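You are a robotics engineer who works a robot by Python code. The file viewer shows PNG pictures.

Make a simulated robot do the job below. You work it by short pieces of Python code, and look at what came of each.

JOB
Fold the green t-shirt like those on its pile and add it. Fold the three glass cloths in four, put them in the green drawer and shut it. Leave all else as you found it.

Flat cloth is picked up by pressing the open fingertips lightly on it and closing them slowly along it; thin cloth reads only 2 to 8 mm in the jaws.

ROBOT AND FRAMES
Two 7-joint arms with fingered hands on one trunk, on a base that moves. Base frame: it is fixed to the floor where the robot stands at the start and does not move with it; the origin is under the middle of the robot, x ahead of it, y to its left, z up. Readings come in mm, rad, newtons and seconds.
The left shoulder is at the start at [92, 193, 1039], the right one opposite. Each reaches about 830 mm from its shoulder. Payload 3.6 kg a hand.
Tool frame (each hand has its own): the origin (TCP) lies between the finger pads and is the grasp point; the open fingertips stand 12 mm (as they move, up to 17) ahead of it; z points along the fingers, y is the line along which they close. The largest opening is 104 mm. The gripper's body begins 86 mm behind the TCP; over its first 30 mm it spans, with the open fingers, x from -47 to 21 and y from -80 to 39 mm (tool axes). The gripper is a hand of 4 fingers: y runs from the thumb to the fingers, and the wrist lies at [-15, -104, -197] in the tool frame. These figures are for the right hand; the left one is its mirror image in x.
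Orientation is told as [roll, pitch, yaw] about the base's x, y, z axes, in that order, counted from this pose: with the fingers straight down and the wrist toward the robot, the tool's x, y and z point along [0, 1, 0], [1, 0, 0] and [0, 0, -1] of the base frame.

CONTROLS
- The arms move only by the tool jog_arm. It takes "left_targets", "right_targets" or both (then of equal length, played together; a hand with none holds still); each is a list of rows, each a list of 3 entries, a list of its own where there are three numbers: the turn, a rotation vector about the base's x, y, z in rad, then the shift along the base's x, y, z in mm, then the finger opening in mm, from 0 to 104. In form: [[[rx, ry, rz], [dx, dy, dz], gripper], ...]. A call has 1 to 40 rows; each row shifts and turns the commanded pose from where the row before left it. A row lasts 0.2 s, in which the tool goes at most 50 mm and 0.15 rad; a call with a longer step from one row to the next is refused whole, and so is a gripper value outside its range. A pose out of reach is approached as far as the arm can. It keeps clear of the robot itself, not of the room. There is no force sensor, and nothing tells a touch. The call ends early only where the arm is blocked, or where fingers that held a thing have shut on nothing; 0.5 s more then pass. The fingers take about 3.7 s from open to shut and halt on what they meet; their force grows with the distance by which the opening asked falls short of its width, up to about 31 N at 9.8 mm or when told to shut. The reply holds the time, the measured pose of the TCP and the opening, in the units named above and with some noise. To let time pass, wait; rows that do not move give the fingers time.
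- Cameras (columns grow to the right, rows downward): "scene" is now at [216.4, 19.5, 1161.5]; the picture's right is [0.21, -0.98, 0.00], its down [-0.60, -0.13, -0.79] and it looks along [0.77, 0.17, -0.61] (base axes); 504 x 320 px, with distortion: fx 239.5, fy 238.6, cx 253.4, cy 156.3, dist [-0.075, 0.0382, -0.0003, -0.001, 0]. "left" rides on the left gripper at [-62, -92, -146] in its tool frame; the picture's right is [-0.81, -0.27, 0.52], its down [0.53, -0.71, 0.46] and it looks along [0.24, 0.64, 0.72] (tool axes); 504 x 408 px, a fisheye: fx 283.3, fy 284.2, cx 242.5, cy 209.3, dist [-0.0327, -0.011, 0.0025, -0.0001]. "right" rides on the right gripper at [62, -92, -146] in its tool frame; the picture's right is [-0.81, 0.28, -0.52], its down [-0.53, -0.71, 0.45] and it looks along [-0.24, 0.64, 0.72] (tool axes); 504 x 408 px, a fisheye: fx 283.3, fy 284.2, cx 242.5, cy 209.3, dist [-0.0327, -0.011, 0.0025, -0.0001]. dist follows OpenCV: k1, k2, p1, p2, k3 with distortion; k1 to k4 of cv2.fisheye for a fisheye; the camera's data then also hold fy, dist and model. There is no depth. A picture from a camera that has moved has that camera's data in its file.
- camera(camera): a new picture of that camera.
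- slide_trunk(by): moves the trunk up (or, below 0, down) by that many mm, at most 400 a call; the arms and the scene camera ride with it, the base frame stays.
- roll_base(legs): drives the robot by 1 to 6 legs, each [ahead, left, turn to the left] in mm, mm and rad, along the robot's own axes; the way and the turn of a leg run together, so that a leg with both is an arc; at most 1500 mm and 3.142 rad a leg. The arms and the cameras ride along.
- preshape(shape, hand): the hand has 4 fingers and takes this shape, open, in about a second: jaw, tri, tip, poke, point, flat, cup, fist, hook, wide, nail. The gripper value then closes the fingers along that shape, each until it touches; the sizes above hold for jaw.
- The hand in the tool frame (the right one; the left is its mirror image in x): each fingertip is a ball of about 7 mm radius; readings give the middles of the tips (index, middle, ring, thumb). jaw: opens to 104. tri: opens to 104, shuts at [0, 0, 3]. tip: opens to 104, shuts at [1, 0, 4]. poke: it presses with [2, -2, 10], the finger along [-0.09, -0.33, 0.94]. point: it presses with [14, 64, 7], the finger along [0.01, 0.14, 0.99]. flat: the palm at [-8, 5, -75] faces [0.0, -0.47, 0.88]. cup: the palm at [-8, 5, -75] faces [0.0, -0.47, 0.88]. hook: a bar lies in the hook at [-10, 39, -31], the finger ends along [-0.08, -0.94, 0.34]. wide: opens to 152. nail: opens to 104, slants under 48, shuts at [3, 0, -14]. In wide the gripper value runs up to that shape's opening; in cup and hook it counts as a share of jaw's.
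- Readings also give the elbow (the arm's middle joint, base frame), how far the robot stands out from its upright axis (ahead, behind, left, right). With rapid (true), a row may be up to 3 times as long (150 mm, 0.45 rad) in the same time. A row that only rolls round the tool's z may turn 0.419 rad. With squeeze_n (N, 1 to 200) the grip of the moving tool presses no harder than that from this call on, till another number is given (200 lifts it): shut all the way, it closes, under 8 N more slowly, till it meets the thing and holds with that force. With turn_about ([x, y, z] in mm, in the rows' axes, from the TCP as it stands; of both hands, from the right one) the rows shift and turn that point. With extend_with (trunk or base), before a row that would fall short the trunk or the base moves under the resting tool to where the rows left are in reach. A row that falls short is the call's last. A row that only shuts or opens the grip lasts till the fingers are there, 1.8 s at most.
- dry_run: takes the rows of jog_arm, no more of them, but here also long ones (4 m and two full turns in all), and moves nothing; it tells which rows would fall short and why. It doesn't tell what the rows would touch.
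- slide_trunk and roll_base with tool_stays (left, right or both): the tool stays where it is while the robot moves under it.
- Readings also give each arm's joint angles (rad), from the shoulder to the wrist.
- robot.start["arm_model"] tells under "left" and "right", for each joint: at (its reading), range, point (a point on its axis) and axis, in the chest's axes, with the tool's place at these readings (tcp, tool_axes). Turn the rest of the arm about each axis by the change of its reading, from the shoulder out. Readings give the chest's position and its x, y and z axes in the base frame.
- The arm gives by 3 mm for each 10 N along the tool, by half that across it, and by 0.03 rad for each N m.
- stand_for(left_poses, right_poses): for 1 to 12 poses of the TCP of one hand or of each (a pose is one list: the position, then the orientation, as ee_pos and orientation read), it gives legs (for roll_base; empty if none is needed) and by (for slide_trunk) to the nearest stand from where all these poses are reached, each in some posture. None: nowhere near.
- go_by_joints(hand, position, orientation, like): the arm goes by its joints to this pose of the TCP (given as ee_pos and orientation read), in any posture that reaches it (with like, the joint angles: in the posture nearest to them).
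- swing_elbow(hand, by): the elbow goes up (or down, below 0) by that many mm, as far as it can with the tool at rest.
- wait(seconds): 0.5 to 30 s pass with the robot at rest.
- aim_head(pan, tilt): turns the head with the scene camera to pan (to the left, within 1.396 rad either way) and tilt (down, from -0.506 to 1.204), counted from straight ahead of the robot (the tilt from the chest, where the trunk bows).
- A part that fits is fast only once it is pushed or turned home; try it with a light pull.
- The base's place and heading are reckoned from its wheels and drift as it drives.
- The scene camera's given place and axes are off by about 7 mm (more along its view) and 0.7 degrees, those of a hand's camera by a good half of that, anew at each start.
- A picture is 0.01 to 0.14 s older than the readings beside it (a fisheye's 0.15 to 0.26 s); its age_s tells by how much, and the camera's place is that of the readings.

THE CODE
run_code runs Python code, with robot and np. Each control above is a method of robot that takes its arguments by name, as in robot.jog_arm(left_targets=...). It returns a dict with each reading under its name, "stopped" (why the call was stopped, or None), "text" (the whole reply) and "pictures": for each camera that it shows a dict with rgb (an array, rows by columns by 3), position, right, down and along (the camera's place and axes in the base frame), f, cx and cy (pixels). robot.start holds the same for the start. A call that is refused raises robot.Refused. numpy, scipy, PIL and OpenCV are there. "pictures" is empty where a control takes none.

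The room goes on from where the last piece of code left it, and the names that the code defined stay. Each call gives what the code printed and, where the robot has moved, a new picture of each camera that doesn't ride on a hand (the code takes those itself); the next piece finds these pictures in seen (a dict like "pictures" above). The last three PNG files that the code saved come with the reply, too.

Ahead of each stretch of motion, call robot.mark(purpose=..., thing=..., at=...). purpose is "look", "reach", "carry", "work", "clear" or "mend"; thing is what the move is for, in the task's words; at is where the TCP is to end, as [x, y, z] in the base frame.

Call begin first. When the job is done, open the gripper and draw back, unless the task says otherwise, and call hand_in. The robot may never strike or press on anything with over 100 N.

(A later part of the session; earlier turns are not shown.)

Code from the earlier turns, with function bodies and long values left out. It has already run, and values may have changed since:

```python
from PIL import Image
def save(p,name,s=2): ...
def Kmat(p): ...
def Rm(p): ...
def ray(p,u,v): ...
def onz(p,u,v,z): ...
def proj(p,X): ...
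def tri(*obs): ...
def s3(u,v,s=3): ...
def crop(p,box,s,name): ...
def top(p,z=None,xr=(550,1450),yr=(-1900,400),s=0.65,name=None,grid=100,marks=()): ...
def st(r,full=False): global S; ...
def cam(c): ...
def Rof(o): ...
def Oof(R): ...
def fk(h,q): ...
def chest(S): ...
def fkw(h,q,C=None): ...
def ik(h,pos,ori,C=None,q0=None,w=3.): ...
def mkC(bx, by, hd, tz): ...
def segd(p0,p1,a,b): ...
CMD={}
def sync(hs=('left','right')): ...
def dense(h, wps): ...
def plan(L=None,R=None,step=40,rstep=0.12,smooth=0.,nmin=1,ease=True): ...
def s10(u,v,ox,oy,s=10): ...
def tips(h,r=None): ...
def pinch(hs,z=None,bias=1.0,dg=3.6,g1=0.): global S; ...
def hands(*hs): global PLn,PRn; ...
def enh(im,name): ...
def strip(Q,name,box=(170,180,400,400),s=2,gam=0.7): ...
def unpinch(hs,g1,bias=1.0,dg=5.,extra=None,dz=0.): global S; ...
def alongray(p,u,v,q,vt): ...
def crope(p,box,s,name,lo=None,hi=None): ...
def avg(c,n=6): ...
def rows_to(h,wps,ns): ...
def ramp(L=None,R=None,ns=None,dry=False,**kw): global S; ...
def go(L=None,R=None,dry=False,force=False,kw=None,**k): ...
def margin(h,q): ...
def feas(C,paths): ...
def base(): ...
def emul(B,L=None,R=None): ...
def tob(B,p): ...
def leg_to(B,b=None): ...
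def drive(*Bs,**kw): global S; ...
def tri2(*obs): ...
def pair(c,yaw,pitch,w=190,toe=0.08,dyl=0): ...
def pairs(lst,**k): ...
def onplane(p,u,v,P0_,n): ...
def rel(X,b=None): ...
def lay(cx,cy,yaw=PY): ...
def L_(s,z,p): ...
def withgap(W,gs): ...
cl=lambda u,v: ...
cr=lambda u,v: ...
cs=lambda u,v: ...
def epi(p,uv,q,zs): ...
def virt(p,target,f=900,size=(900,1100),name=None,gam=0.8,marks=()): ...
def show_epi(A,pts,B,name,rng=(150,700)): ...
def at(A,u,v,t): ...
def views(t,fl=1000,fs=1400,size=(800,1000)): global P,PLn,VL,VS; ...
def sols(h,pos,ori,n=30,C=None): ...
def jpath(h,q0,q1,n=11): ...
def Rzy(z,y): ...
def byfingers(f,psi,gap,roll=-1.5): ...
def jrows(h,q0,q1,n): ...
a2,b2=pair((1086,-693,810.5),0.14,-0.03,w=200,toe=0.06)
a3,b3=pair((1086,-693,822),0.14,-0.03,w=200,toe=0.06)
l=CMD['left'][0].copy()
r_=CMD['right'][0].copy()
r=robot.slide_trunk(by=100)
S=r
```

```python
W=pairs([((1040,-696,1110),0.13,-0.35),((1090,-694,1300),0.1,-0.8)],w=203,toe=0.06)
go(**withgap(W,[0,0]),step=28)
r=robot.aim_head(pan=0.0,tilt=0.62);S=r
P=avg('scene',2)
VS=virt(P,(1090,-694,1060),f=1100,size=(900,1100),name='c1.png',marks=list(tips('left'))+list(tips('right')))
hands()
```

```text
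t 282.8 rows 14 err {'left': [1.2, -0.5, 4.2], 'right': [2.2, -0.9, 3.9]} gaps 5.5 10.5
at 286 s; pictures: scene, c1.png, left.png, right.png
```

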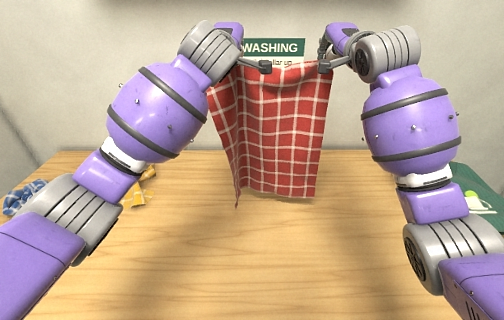

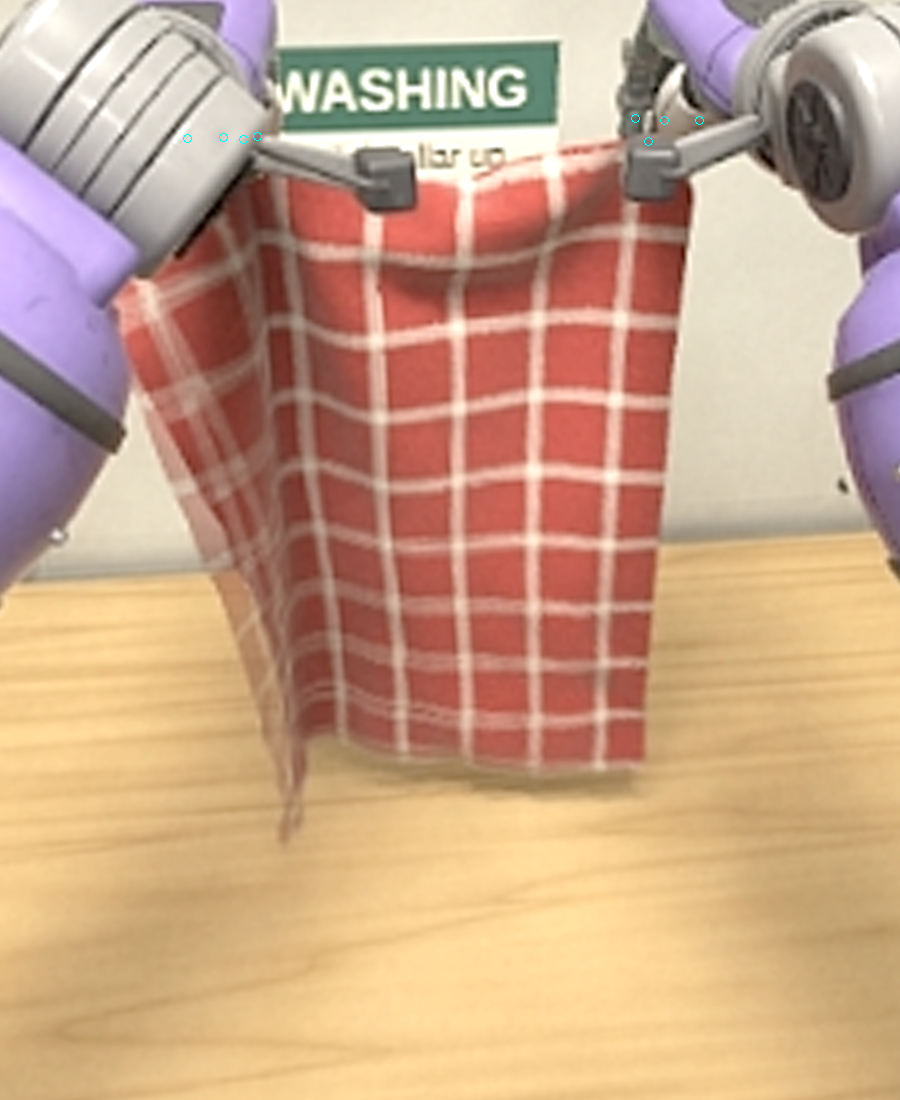

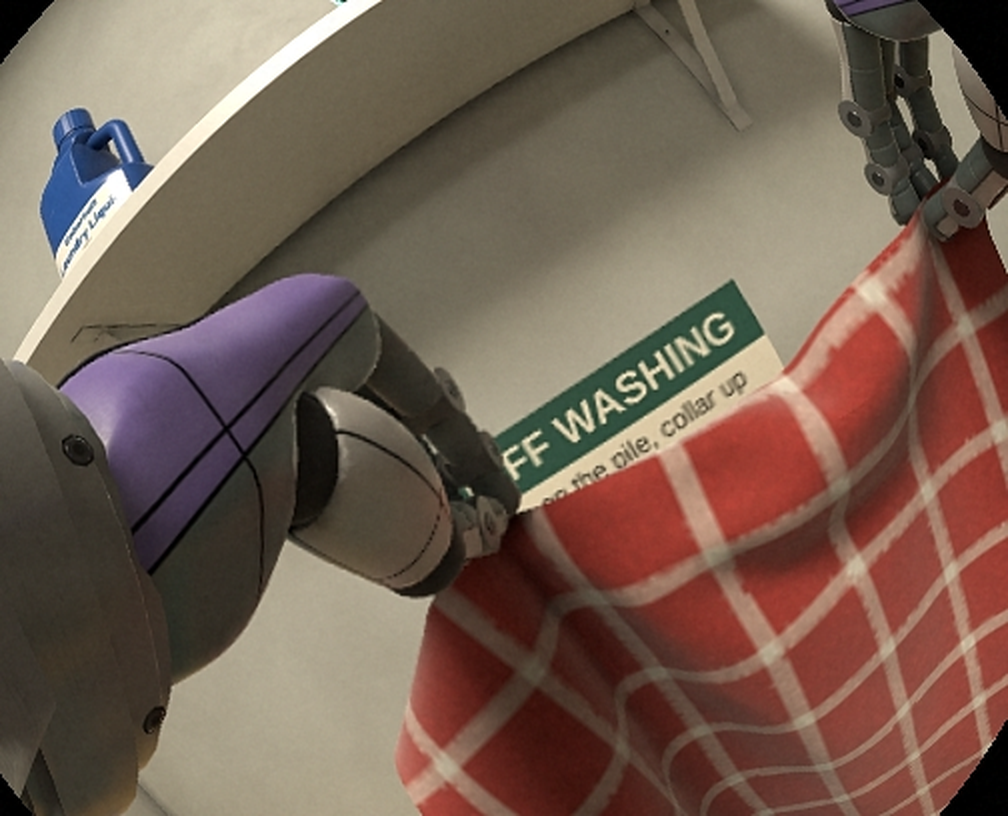

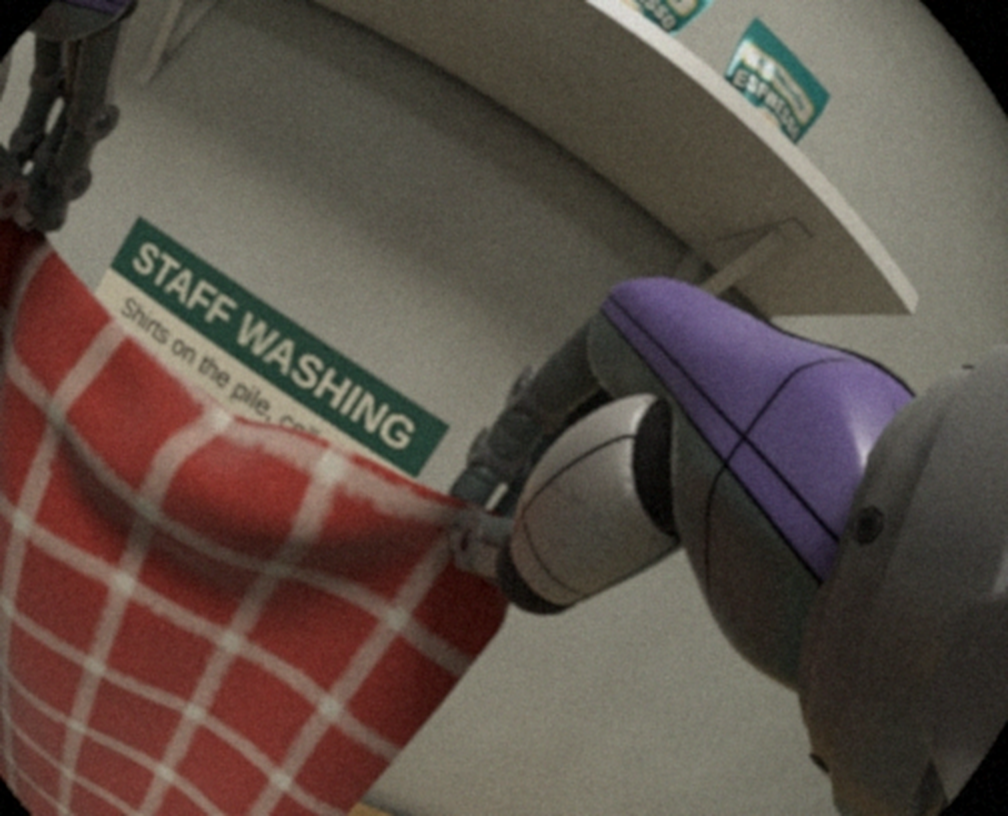

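```python
P=avg('scene',2)
VS=virt(P,(1090,-694,1000),f=1300,size=(800,1000),name='a.png',marks=list(tips('left'))+list(tips('right')))
PLn=cam('left');PRn=cam('right')
VR=virt(PRn,(1070,-640,1000),f=650,size=(800,1000),name='b.png',gam=0.6)
Image.fromarray(np.hstack([np.array(Image.open('a.png')),np.array(Image.open('b.png'))])).save('c1.png')
import os;os.remove('a.png');os.remove('b.png')
st(S)
```

```text
t 284.2 stopped None
left [1080.8, -593.4, 1303.6] [0.005, -0.805, 0.042] gap 5.5 q [1.33, 0.211, -0.712, 1.532, -0.009, -1.147, 0.73] elb [692.0, -428.0, 1198.0]
right [1102.0, -795.9, 1303.7] [-0.004, -0.805, 0.159] gap 10.5 q [1.154, 0.257, -0.279, 1.602, 0.182, -1.061, 0.269] elb [712.0, -932.0, 1157.0]
base [407.9, -695.0, 0.085] out [710.0, 260.0, 310.0, 330.0] chest [402.4, -693.8, 1305.8] [0.9812, 0.0859, -0.1727] trunk [-524.0, 12.0]
at 286 s; pictures: c1.png
```

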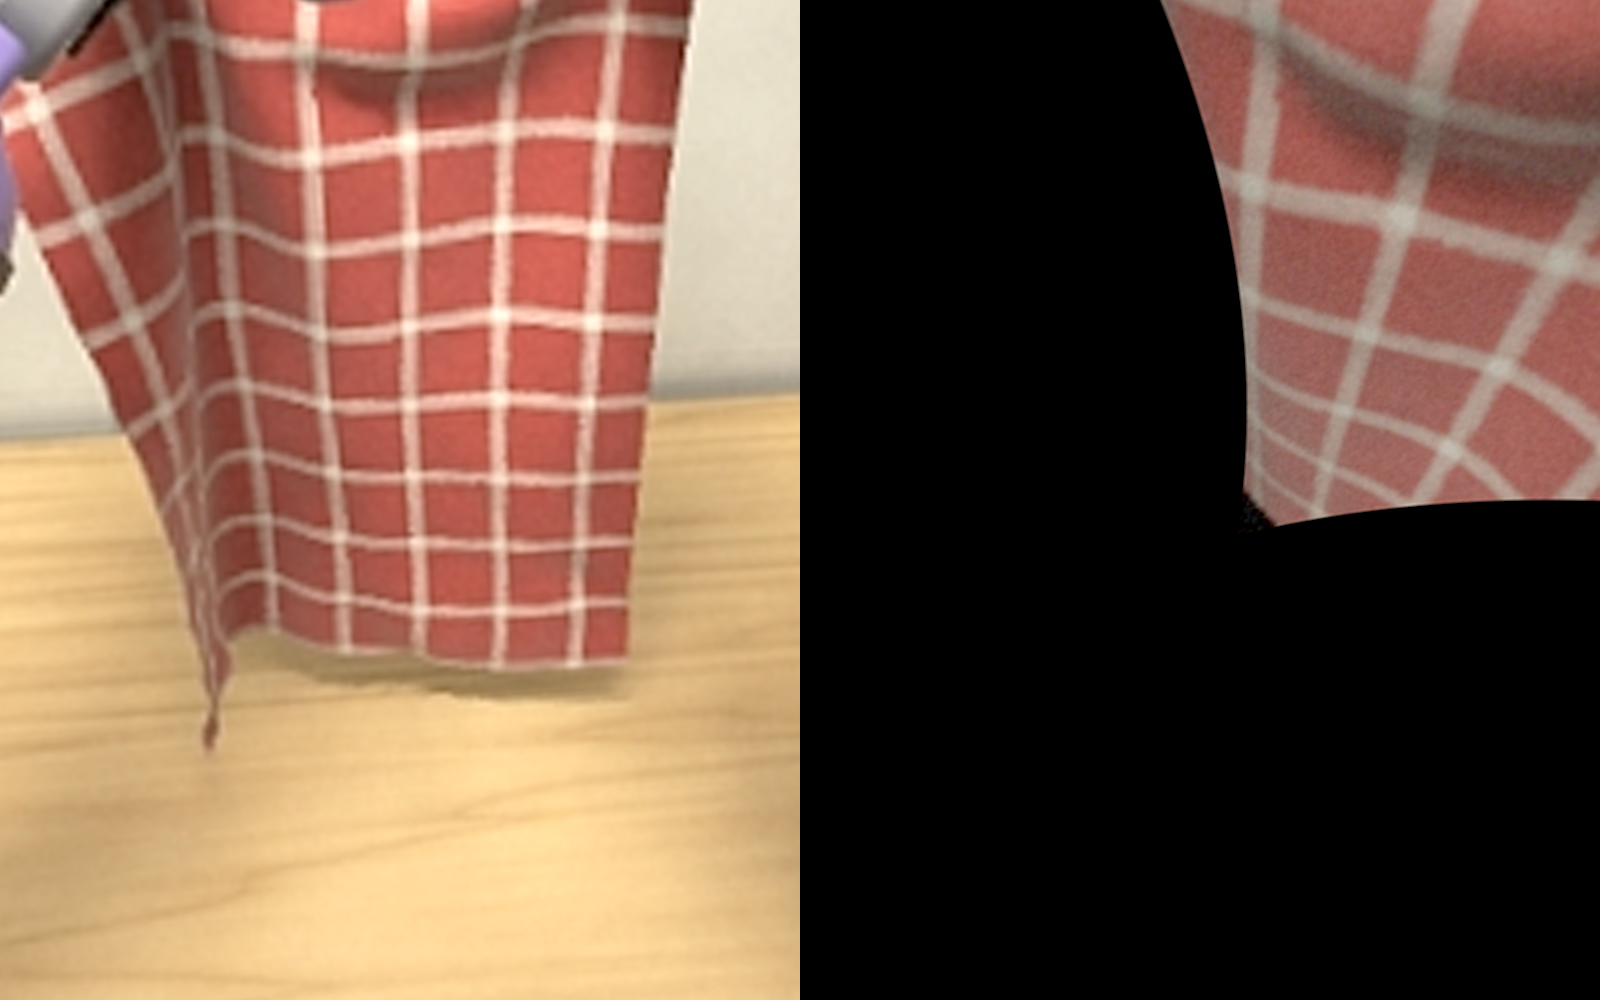

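```python
lst=[((1205,-585,1285),0.085,-0.9),((1208,-640,1243),0.085,-0.85),((1185,-715,1222),0.085,-0.8),((1100,-765,1160),0.085,-0.75),((930,-780,995),0.085,-0.6),((762,-794,836),0.085,-0.4)]
W=withgap(pairs(lst,w=208,toe=0.07),[0]*6)
go(**W,dry=True,step=25)
```

```text
rows 37 every row is in reach
left fingertips at the last pose, as now bent (base frame): [[763.0, -697.0, 841.0], [761.0, -680.0, 841.0], [759.0, -663.0, 842.0], [756.0, -690.0, 843.0]]
right fingertips at the last pose, as now bent (base frame): [[783.0, -891.0, 842.0], [785.0, -907.0, 842.0], [783.0, -925.0, 843.0], [769.0, -898.0, 839.0]]
at 286 s; pictures: scene
```

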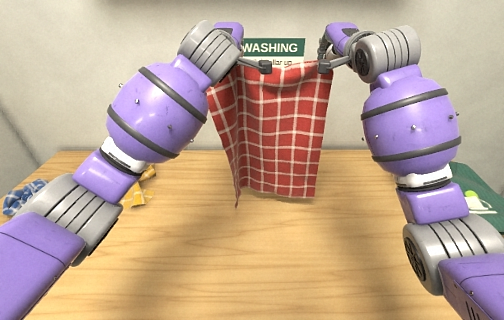

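```python
robot.mark(purpose='work',thing='red glass cloth',at=[753,-690,836])
W=withgap(pairs(lst[:4],w=205,toe=0.07),[0]*4)
go(**W,step=22)
P=avg('scene',2)
VS=virt(P,(1130,-700,900),f=1500,size=(1100,900),name='c1.png')
```

```text
t 291.0 rows 21 err {'left': [1.0, -0.8, 4.0], 'right': [1.1, -1.2, 3.5]} gaps 5.5 10.5
at 292 s; pictures: scene, c1.png
```

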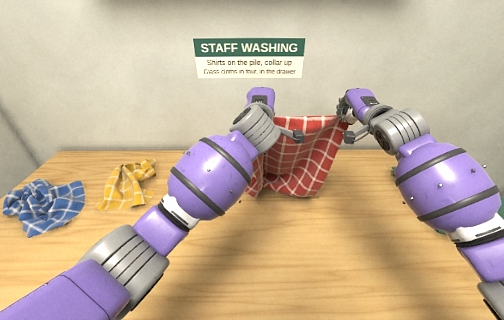

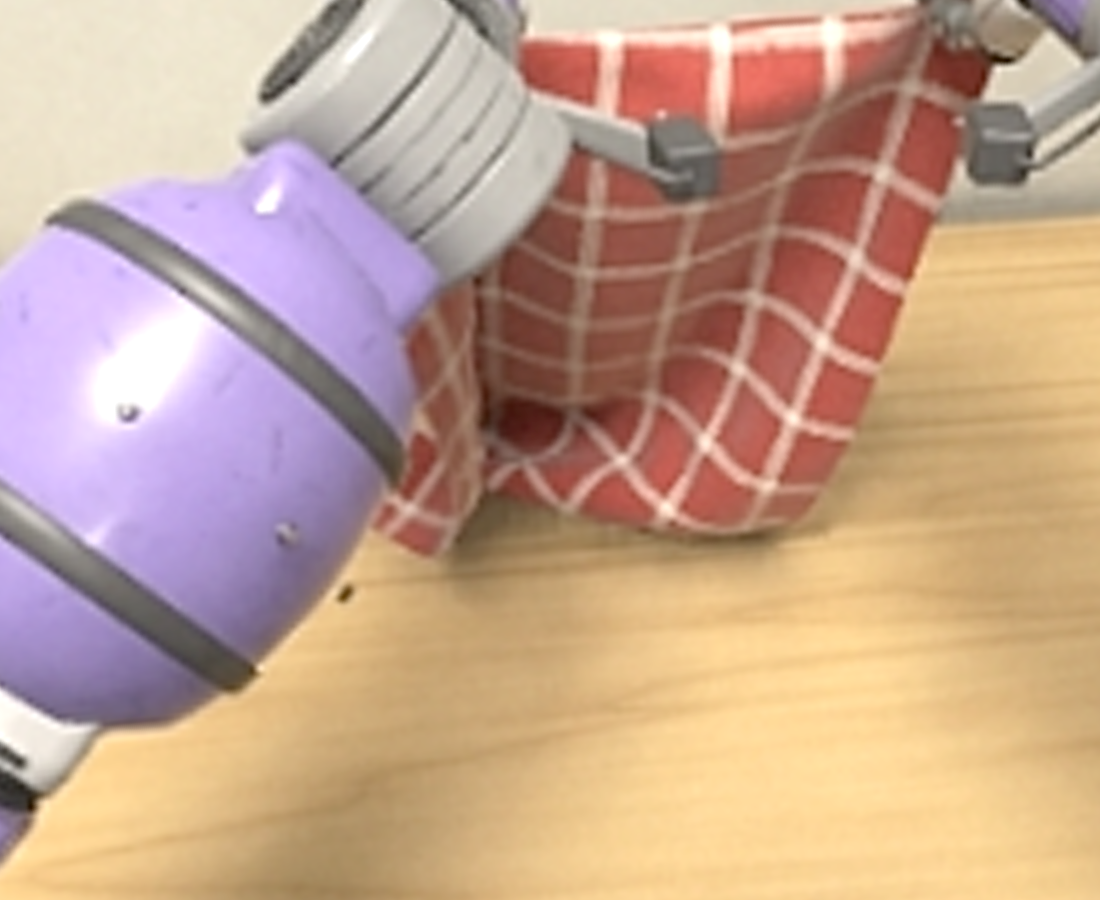

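```python
robot.mark(purpose='mend',thing='red glass cloth',at=[1200,-540,1280])
a,b=pair((1150,-720,1270),0.1,-0.8,w=205,toe=0.07)
a2,b2=pair((1210,-640,1290),0.12,-0.85,w=206,toe=0.07)
go(L=[(a[0]-[0,0,5],[0,-0.75,-0.15],0),(a2[0]-[0,0,9],[0,-0.75,-0.3],0)],R=[(b[0]+[0,0,5],b[1],0),(b2[0]+[0,0,9],b2[1],0)],step=18)
import time;time.sleep(1.5)
P=avg('scene',2)
VS=virt(P,(1210,-640,1050),f=1400,size=(900,1000),name='c1.png')
hands()
```

```text
t 295.9 rows 15 err {'left': [0.7, -1.4, 3.4], 'right': [1.4, -2.1, 3.3]} gaps 5.5 10.5
at 300 s; pictures: scene, c1.png, left.png, right.png
```

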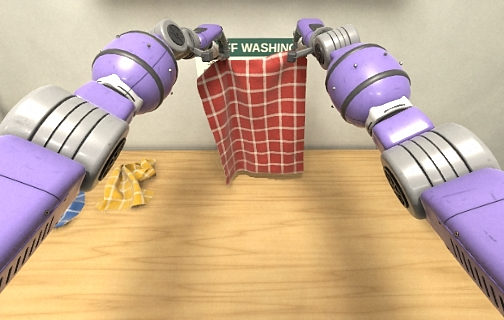

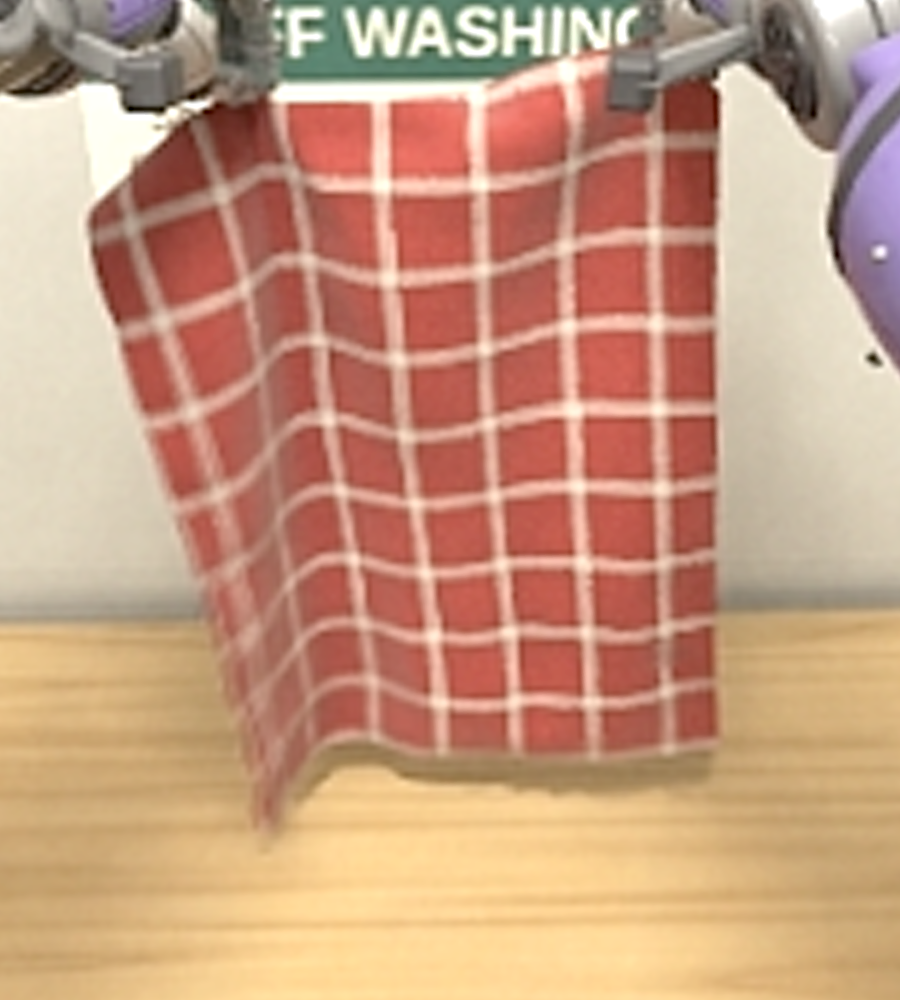

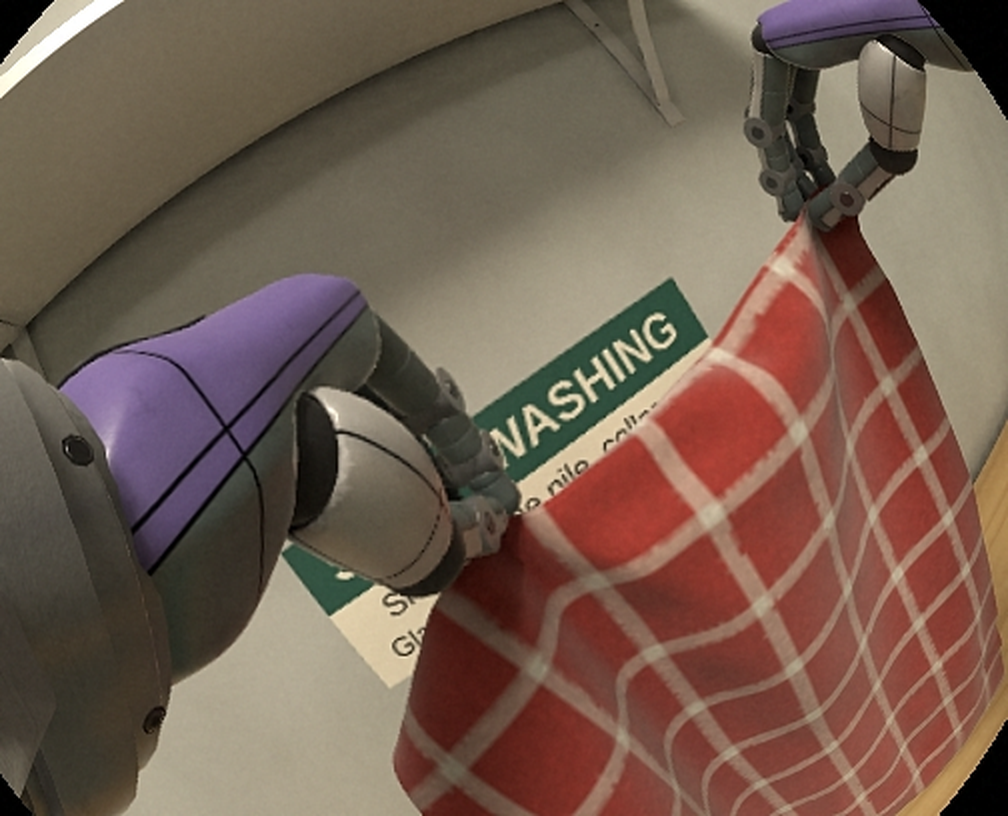

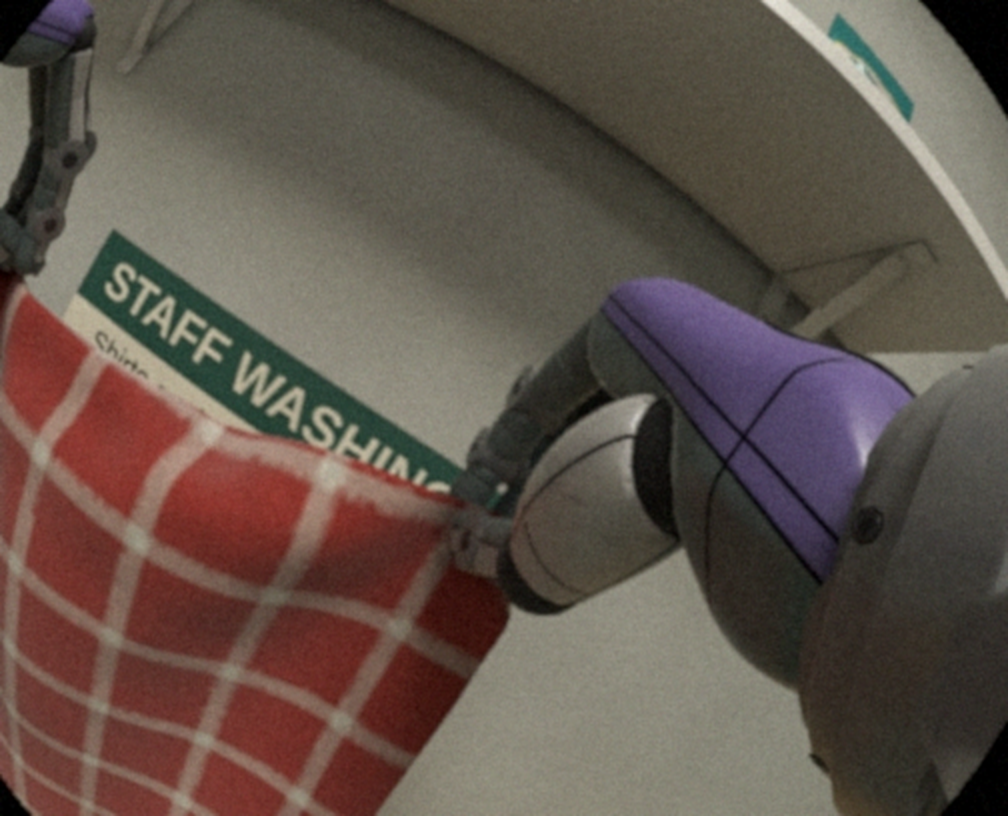

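```python
def mk(c,yaw,p,dz,yl):
    a,b=pair(c,yaw,p,w=206,toe=0.07)
    return (a[0]-[0,0,dz],[0,p+0.05,yl],0),(b[0]+[0,0,dz],b[1],0)
ws=[mk((1150,-672,1238),0.13,-0.82,9,-0.3),mk((1070,-705,1180),0.14,-0.78,7,-0.28),mk((900,-735,1005),0.12,-0.62,3,-0.22),mk((738,-750,836),0.1,-0.42,0,-0.15)]
W=dict(L=[w[0] for w in ws],R=[w[1] for w in ws])
robot.mark(purpose='work',thing='red glass cloth',at=ws[-1][0][0].round().tolist())
go(**W,step=28)
r=robot.aim_head(pan=0.0,tilt=0.85);S=r
P=avg('scene',2)
top(P,z=804,xr=(660,1300),yr=(-1000,-420),s=1.6,name='top.png',grid=50)
hands('left')
```

```text
!! OFF stopped in row 23 (left hand): the held thing left the tool; the commanded pose is now the measured one {'left': [65.6, 5.0, 69.3], 'right': [67.1, 4.4, 72.9]}
time_s: 304.7
left_ee_pos: [793.3, -642.5, 905.3]
left_orientation: [0.0, -0.457, -0.173]
left_finger_gap: 0.0
left_shape: jaw
left_fingertips: [[-7.3, 6.0, 3.8], [12.6, 4.9, 4.5], [28.2, 4.0, 0.2], [-0.1, -2.7, 3.0]]
left_joint angles: [0.141, 0.389, -0.768, 2.082, -0.452, -0.894, 0.798]
left_elbow: [408.0, -400.0, 1006.0]
right_ee_pos: [815.4, -848.1, 908.9]
right_orientation: [-0.002, -0.503, 0.183]
right_finger_gap: 10.5
right_shape: jaw
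right_fingertips: [[6.4, 11.8, 2.6], [-11.1, 10.8, 3.3], [-28.5, 8.2, 0.6], [1.1, -2.9, -0.5]]
right_joint angles: [-0.166, 0.579, -0.286, 2.161, -0.286, -0.635, 0.78]
right_elbow: [391.0, -1053.0, 1043.0]
left joints allow a turn about the tool's z of: [5.411, -0.349]
right joints allow a turn about the tool's z of: [0.698, -1.047]
trunk travel left (down, up): [-524.0, 12.0]
robot x, y, heading: [407.9, -694.9, 0.085]
stands out: [430.0, 260.0, 360.0, 430.0]
chest position: [402.4, -693.9, 1306.0]
chest axes: [[0.9814, 0.0859, -0.1719], [-0.0872, 0.9962, 0.0], [0.1713, 0.015, 0.9851]]
head pan, tilt: [0.0, 0.62]
stopped in row 23 (left hand): the held thing left the tool; the commanded pose is now the measured one
Traceback (most recent call last):
  File "code118", line 8, in <module>
    go(**W,step=28)
    ~~^^^^^^^^^^^^^
  File "code43", line 23, in go
    r=_go(L=L,R=R,kw=kw,**k)
  File "code11", line 55, in go
    print('!! OFF',r['stopped'],err);print(r['text']);sync(list(out));raise RuntimeError('stopped')
                                                                      ^^^^^^^^^^^^^^^^^^^^^^^^^^^^^
RuntimeError: stopped
at 305 s; pictures: scene
```

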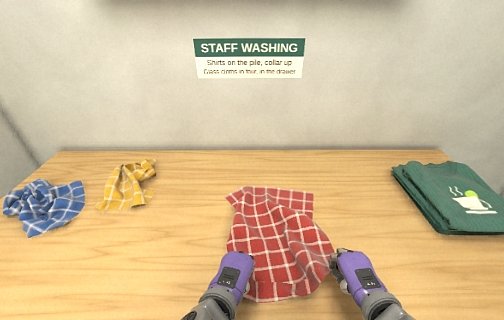

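```python
r=robot.aim_head(pan=0.0,tilt=0.85);S=r;sync()
P=avg('scene',3)
VS=virt(P,(980,-730,810),f=1400,size=(1000,1000),name='c1.png',marks=list(tips('left'))+list(tips('right')))
hands()
```

```text
at 306 s; pictures: scene, c1.png, left.png, right.png
```

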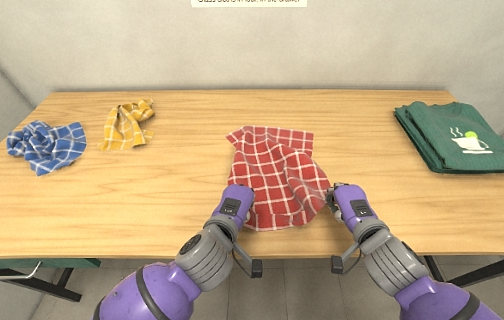

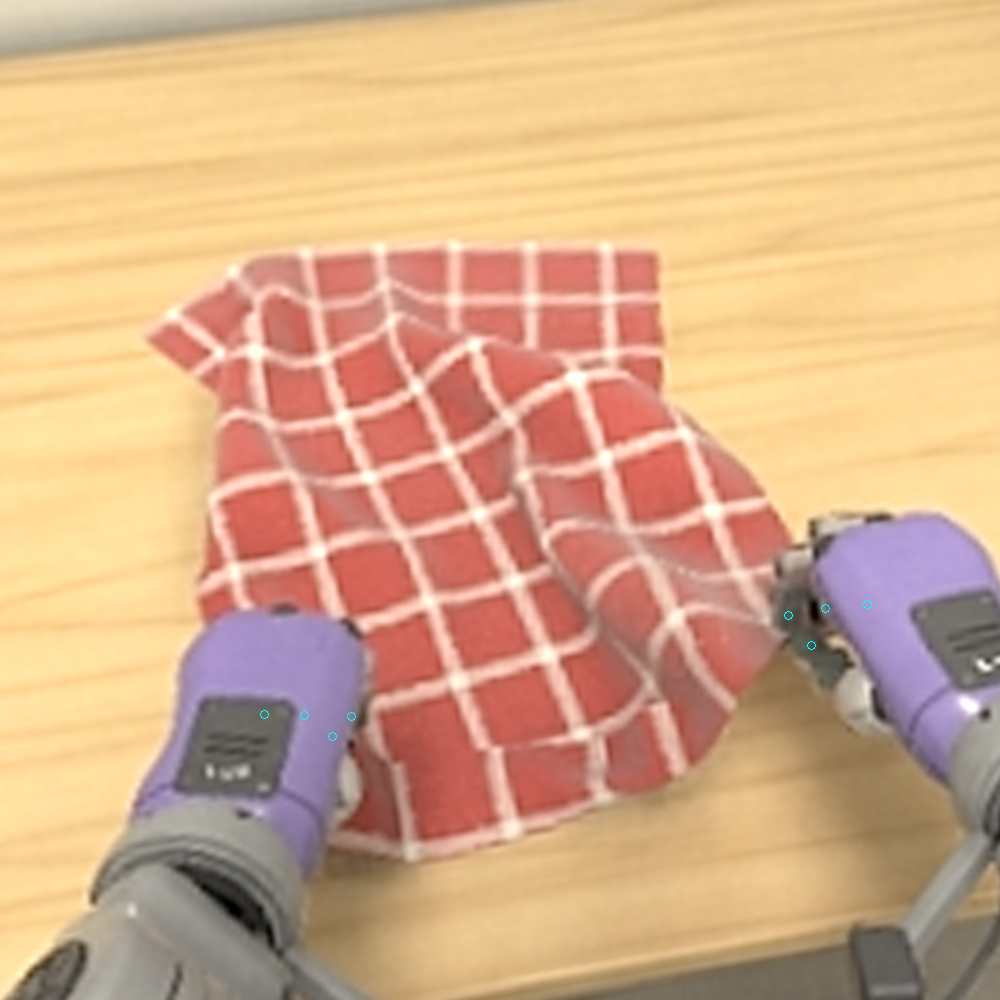

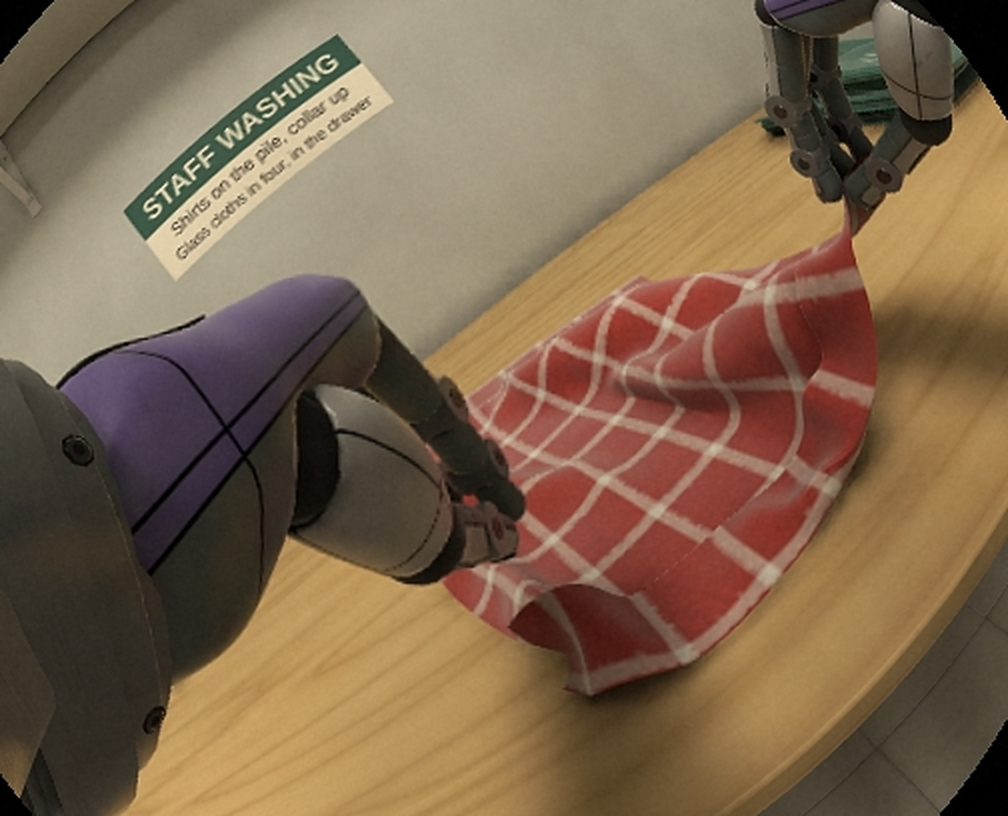

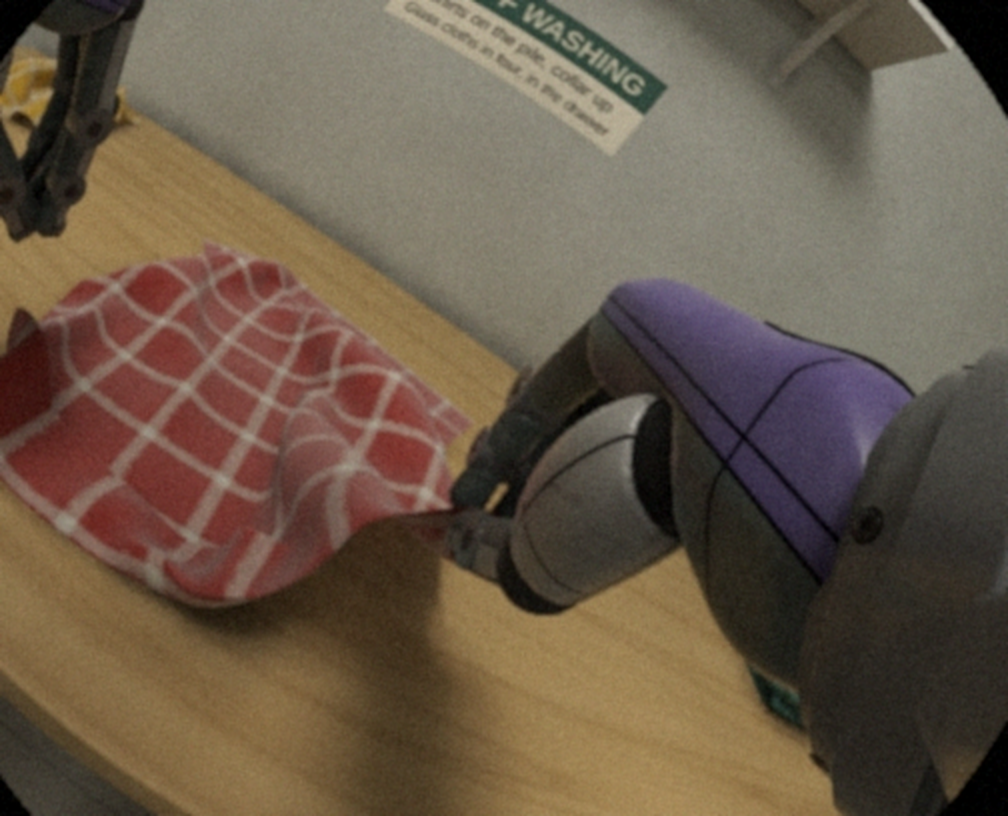

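```python
for uv in [(660,250),(145,335),(200,585),(235,572),(318,552),(410,853),(512,830),(460,680),(370,478)]:
    print(uv,onz(VS,*uv,804).round())
robot.mark(purpose='work',thing='red glass cloth',at=[755,-900,836])
ramp(L=[((830,-570,930),[0,-0.25,0.0],30),((860,-555,935),[0,-0.1,0.1],70)],R=[((770,-890,865),[0,-0.45,0.25],0),((752,-905,836),[0,-0.35,0.28],0)],ns=[4,4])
P=avg('scene',2)
top(P,z=804,xr=(660,1300),yr=(-1000,-420),s=1.6,name='top.png',grid=50)
hands('left')
```

```text
(660, 250) [1179. -853.  804.]
(145, 335) [1133. -526.  804.]
(200, 585) [ 943. -567.  804.]
(235, 572) [ 950. -585.  804.]
(318, 552) [ 959. -629.  804.]
(410, 853) [ 782. -669.  804.]
(512, 830) [ 788. -717.  804.]
(460, 680) [ 872. -699.  804.]
(370, 478) [1007. -659.  804.]
t 308.1 None [('left', 66.8, [859.9, -555.2, 934.2]), ('right', 10.5, [752.1, -905.7, 835.6])]
at 309 s; pictures: scene, top.png, left.png
```

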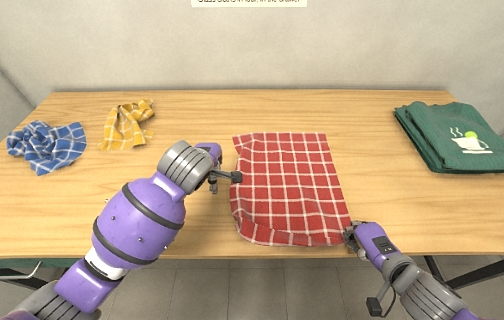

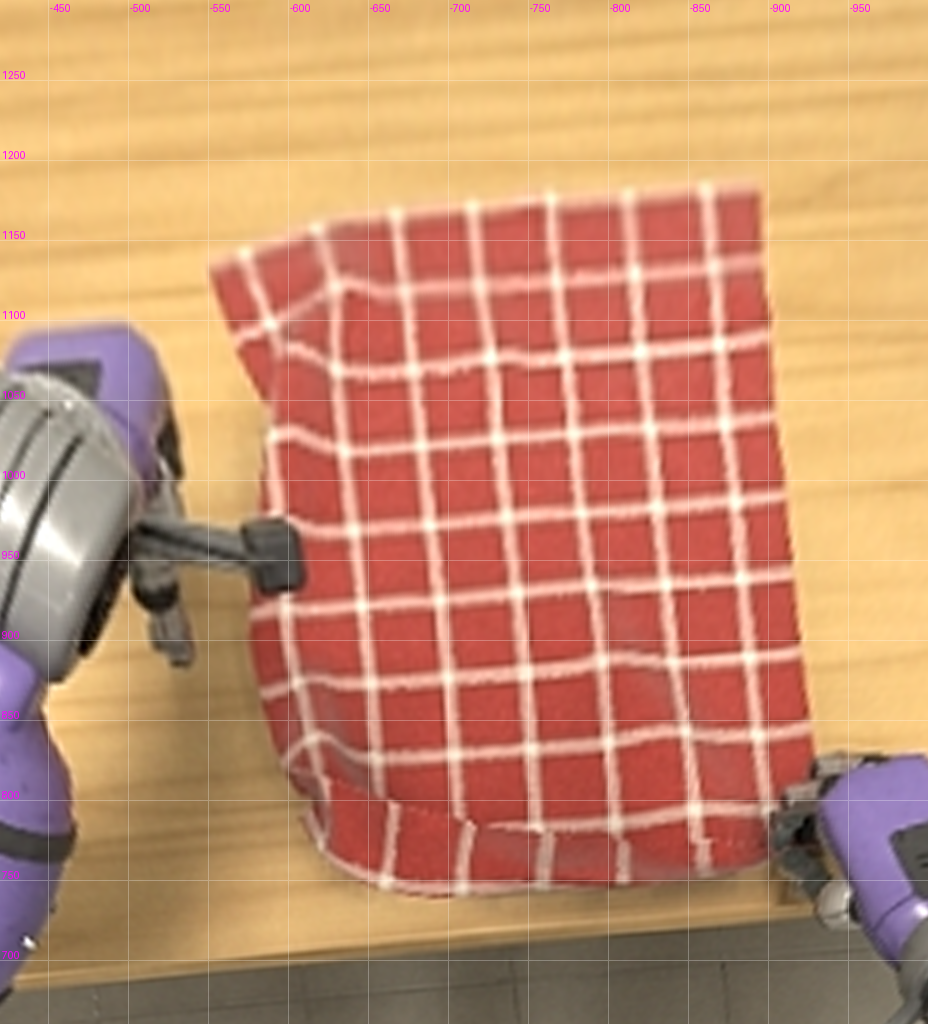

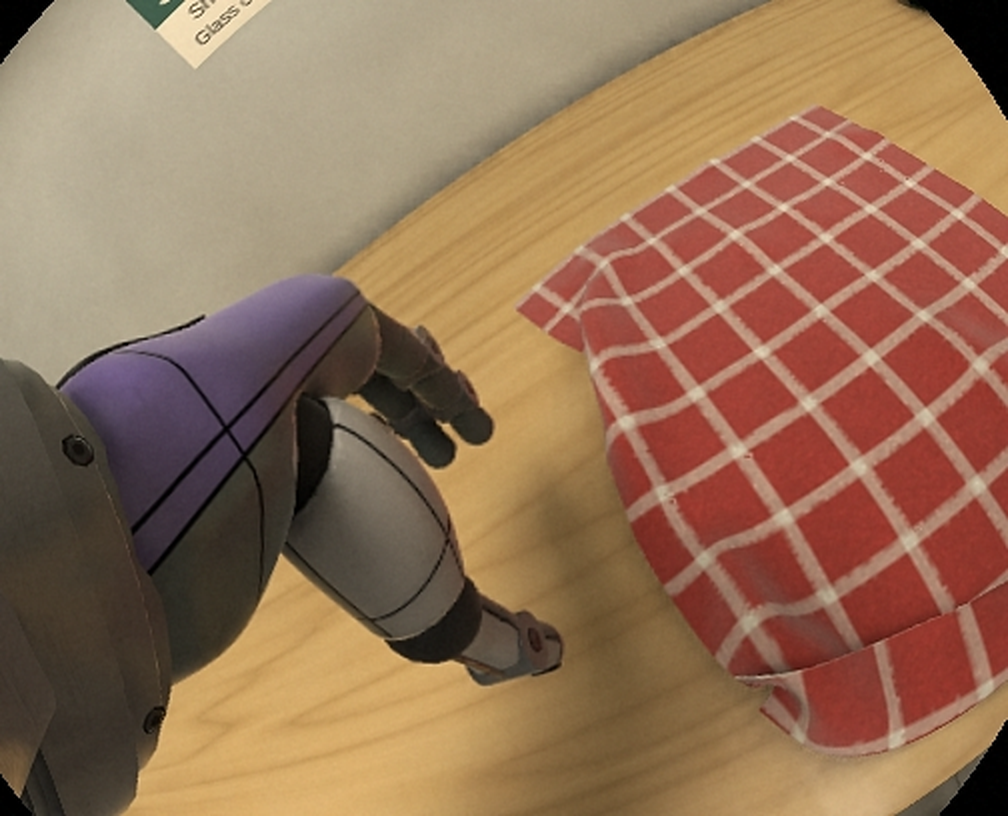

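```python
robot.mark(purpose='reach',thing='red glass cloth',at=[944,-884,811])
r1=CMD['right'][0].copy()
ramp(R=[(r1+[-14,-3,2],[0,-0.25,0.25],44),(r1+[-10,-8,60],[0,-0.15,0.2],60)],ns=[7,3])
go(L=[((926,-612,856),[0,-0.03,0.09],80)],R=[((945,-884,856),[0,-0.03,0.11],80)],step=32)
P=avg('scene',2)
top(P,z=803,xr=(800,1080),yr=(-960,-520),s=2.2,name='top.png',grid=50,marks=list(tips('left'))+list(tips('right')))
hands()
A=top(PLn,z=803,xr=(840,1020),yr=(-720,-540),s=3,name='a.png',grid=20,marks=list(tips('left')))
B=top(PRn,z=803,xr=(860,1040),yr=(-960,-780),s=3,name='b.png',grid=20,marks=list(tips('right')))
Image.fromarray(np.hstack([np.array(Image.open('a.png')),np.array(Image.open('b.png'))])).save('c1.png')
for f in('a.png','b.png','right.png'): os.remove(f)
```

```text
t 311.2 None [('right', 58.8, [741.9, -912.6, 896.3])]
t 313.2 rows 8 err {'left': [-0.3, 0.3, -0.4], 'right': [0.3, 0.4, 0.0]} gaps 82.0 81.2
at 313 s; pictures: scene, top.png, left.png, c1.png
```

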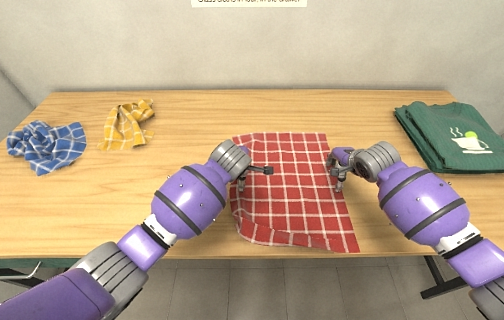

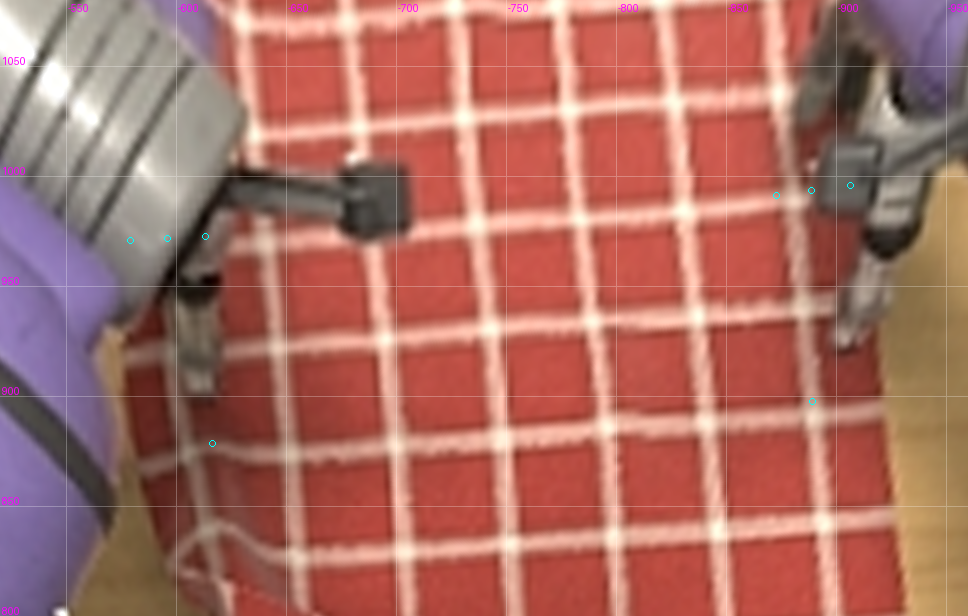

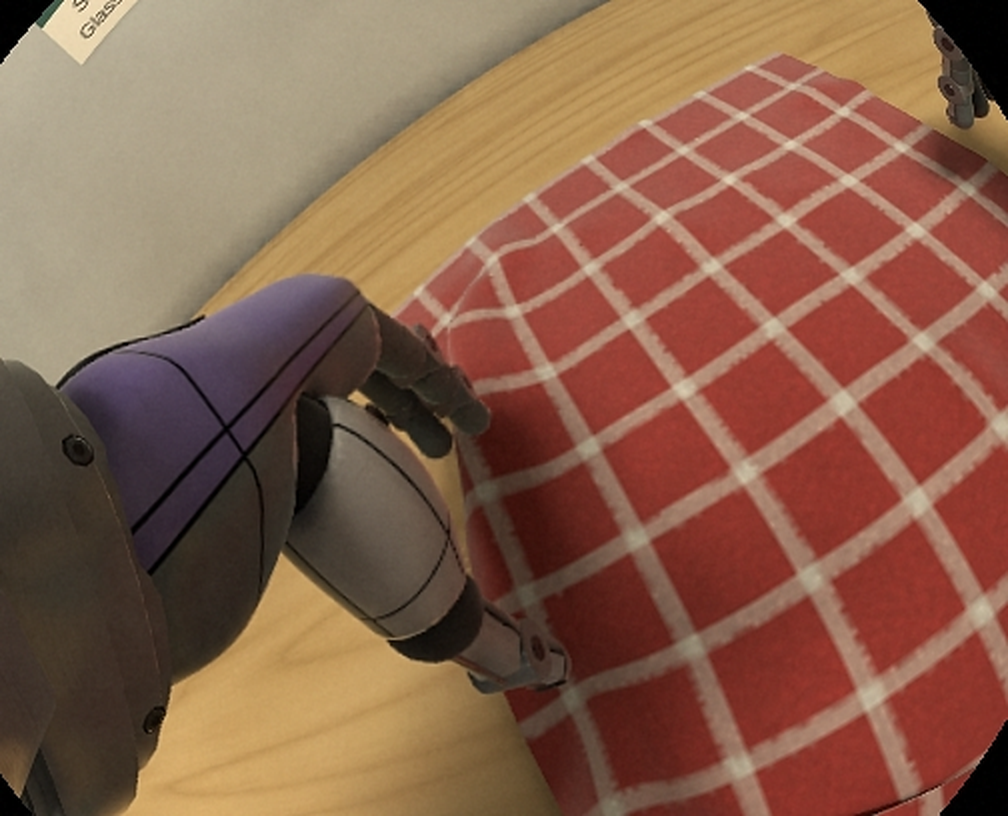

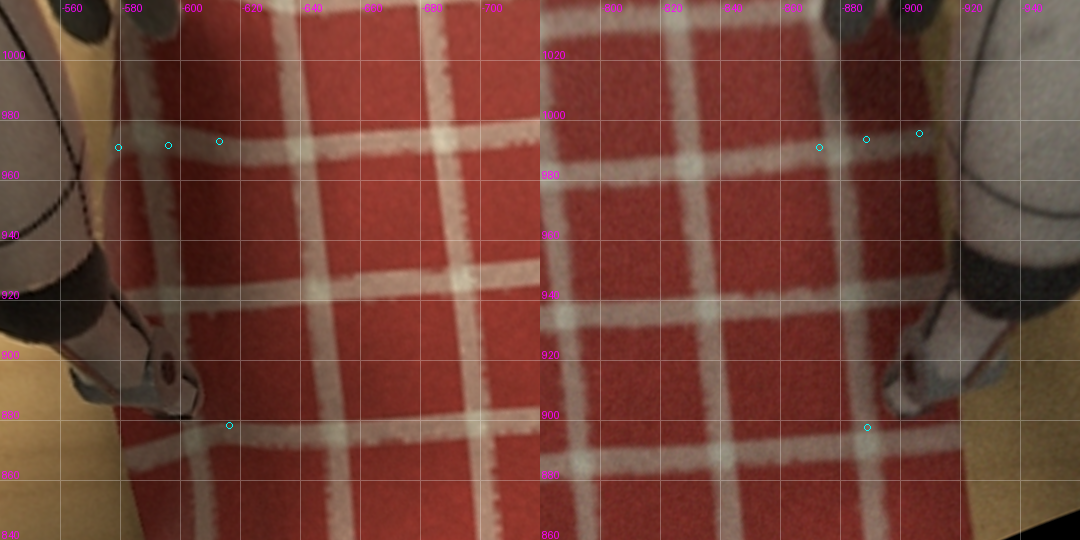

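```python
oL=[0,-0.02,0.08];oR=[0,-0.02,0.09]
ramp(L=[((922.5,-615,822),oL,80),((922.5,-615,810),oL,80)],R=[((941,-884,822),oR,80),((941,-884,810),oR,80)],ns=[3,3])
pinch(['left','right'],bias=0,dg=4)
hands()
```

```text
t 315.0 None [('left', 75.2, [922.3, -615.6, 812.2]), ('right', 80.5, [941.0, -883.8, 812.7])]
t 316.6 stopped in row 2 (right hand): the held thing left the tool; the commanded pose is now the measured one [('left', 49.8, [922.6, -615.9, 812.7]), ('right', 75.0, [941.2, -883.8, 812.8])]
at 318 s; pictures: scene, left.png, right.png
```

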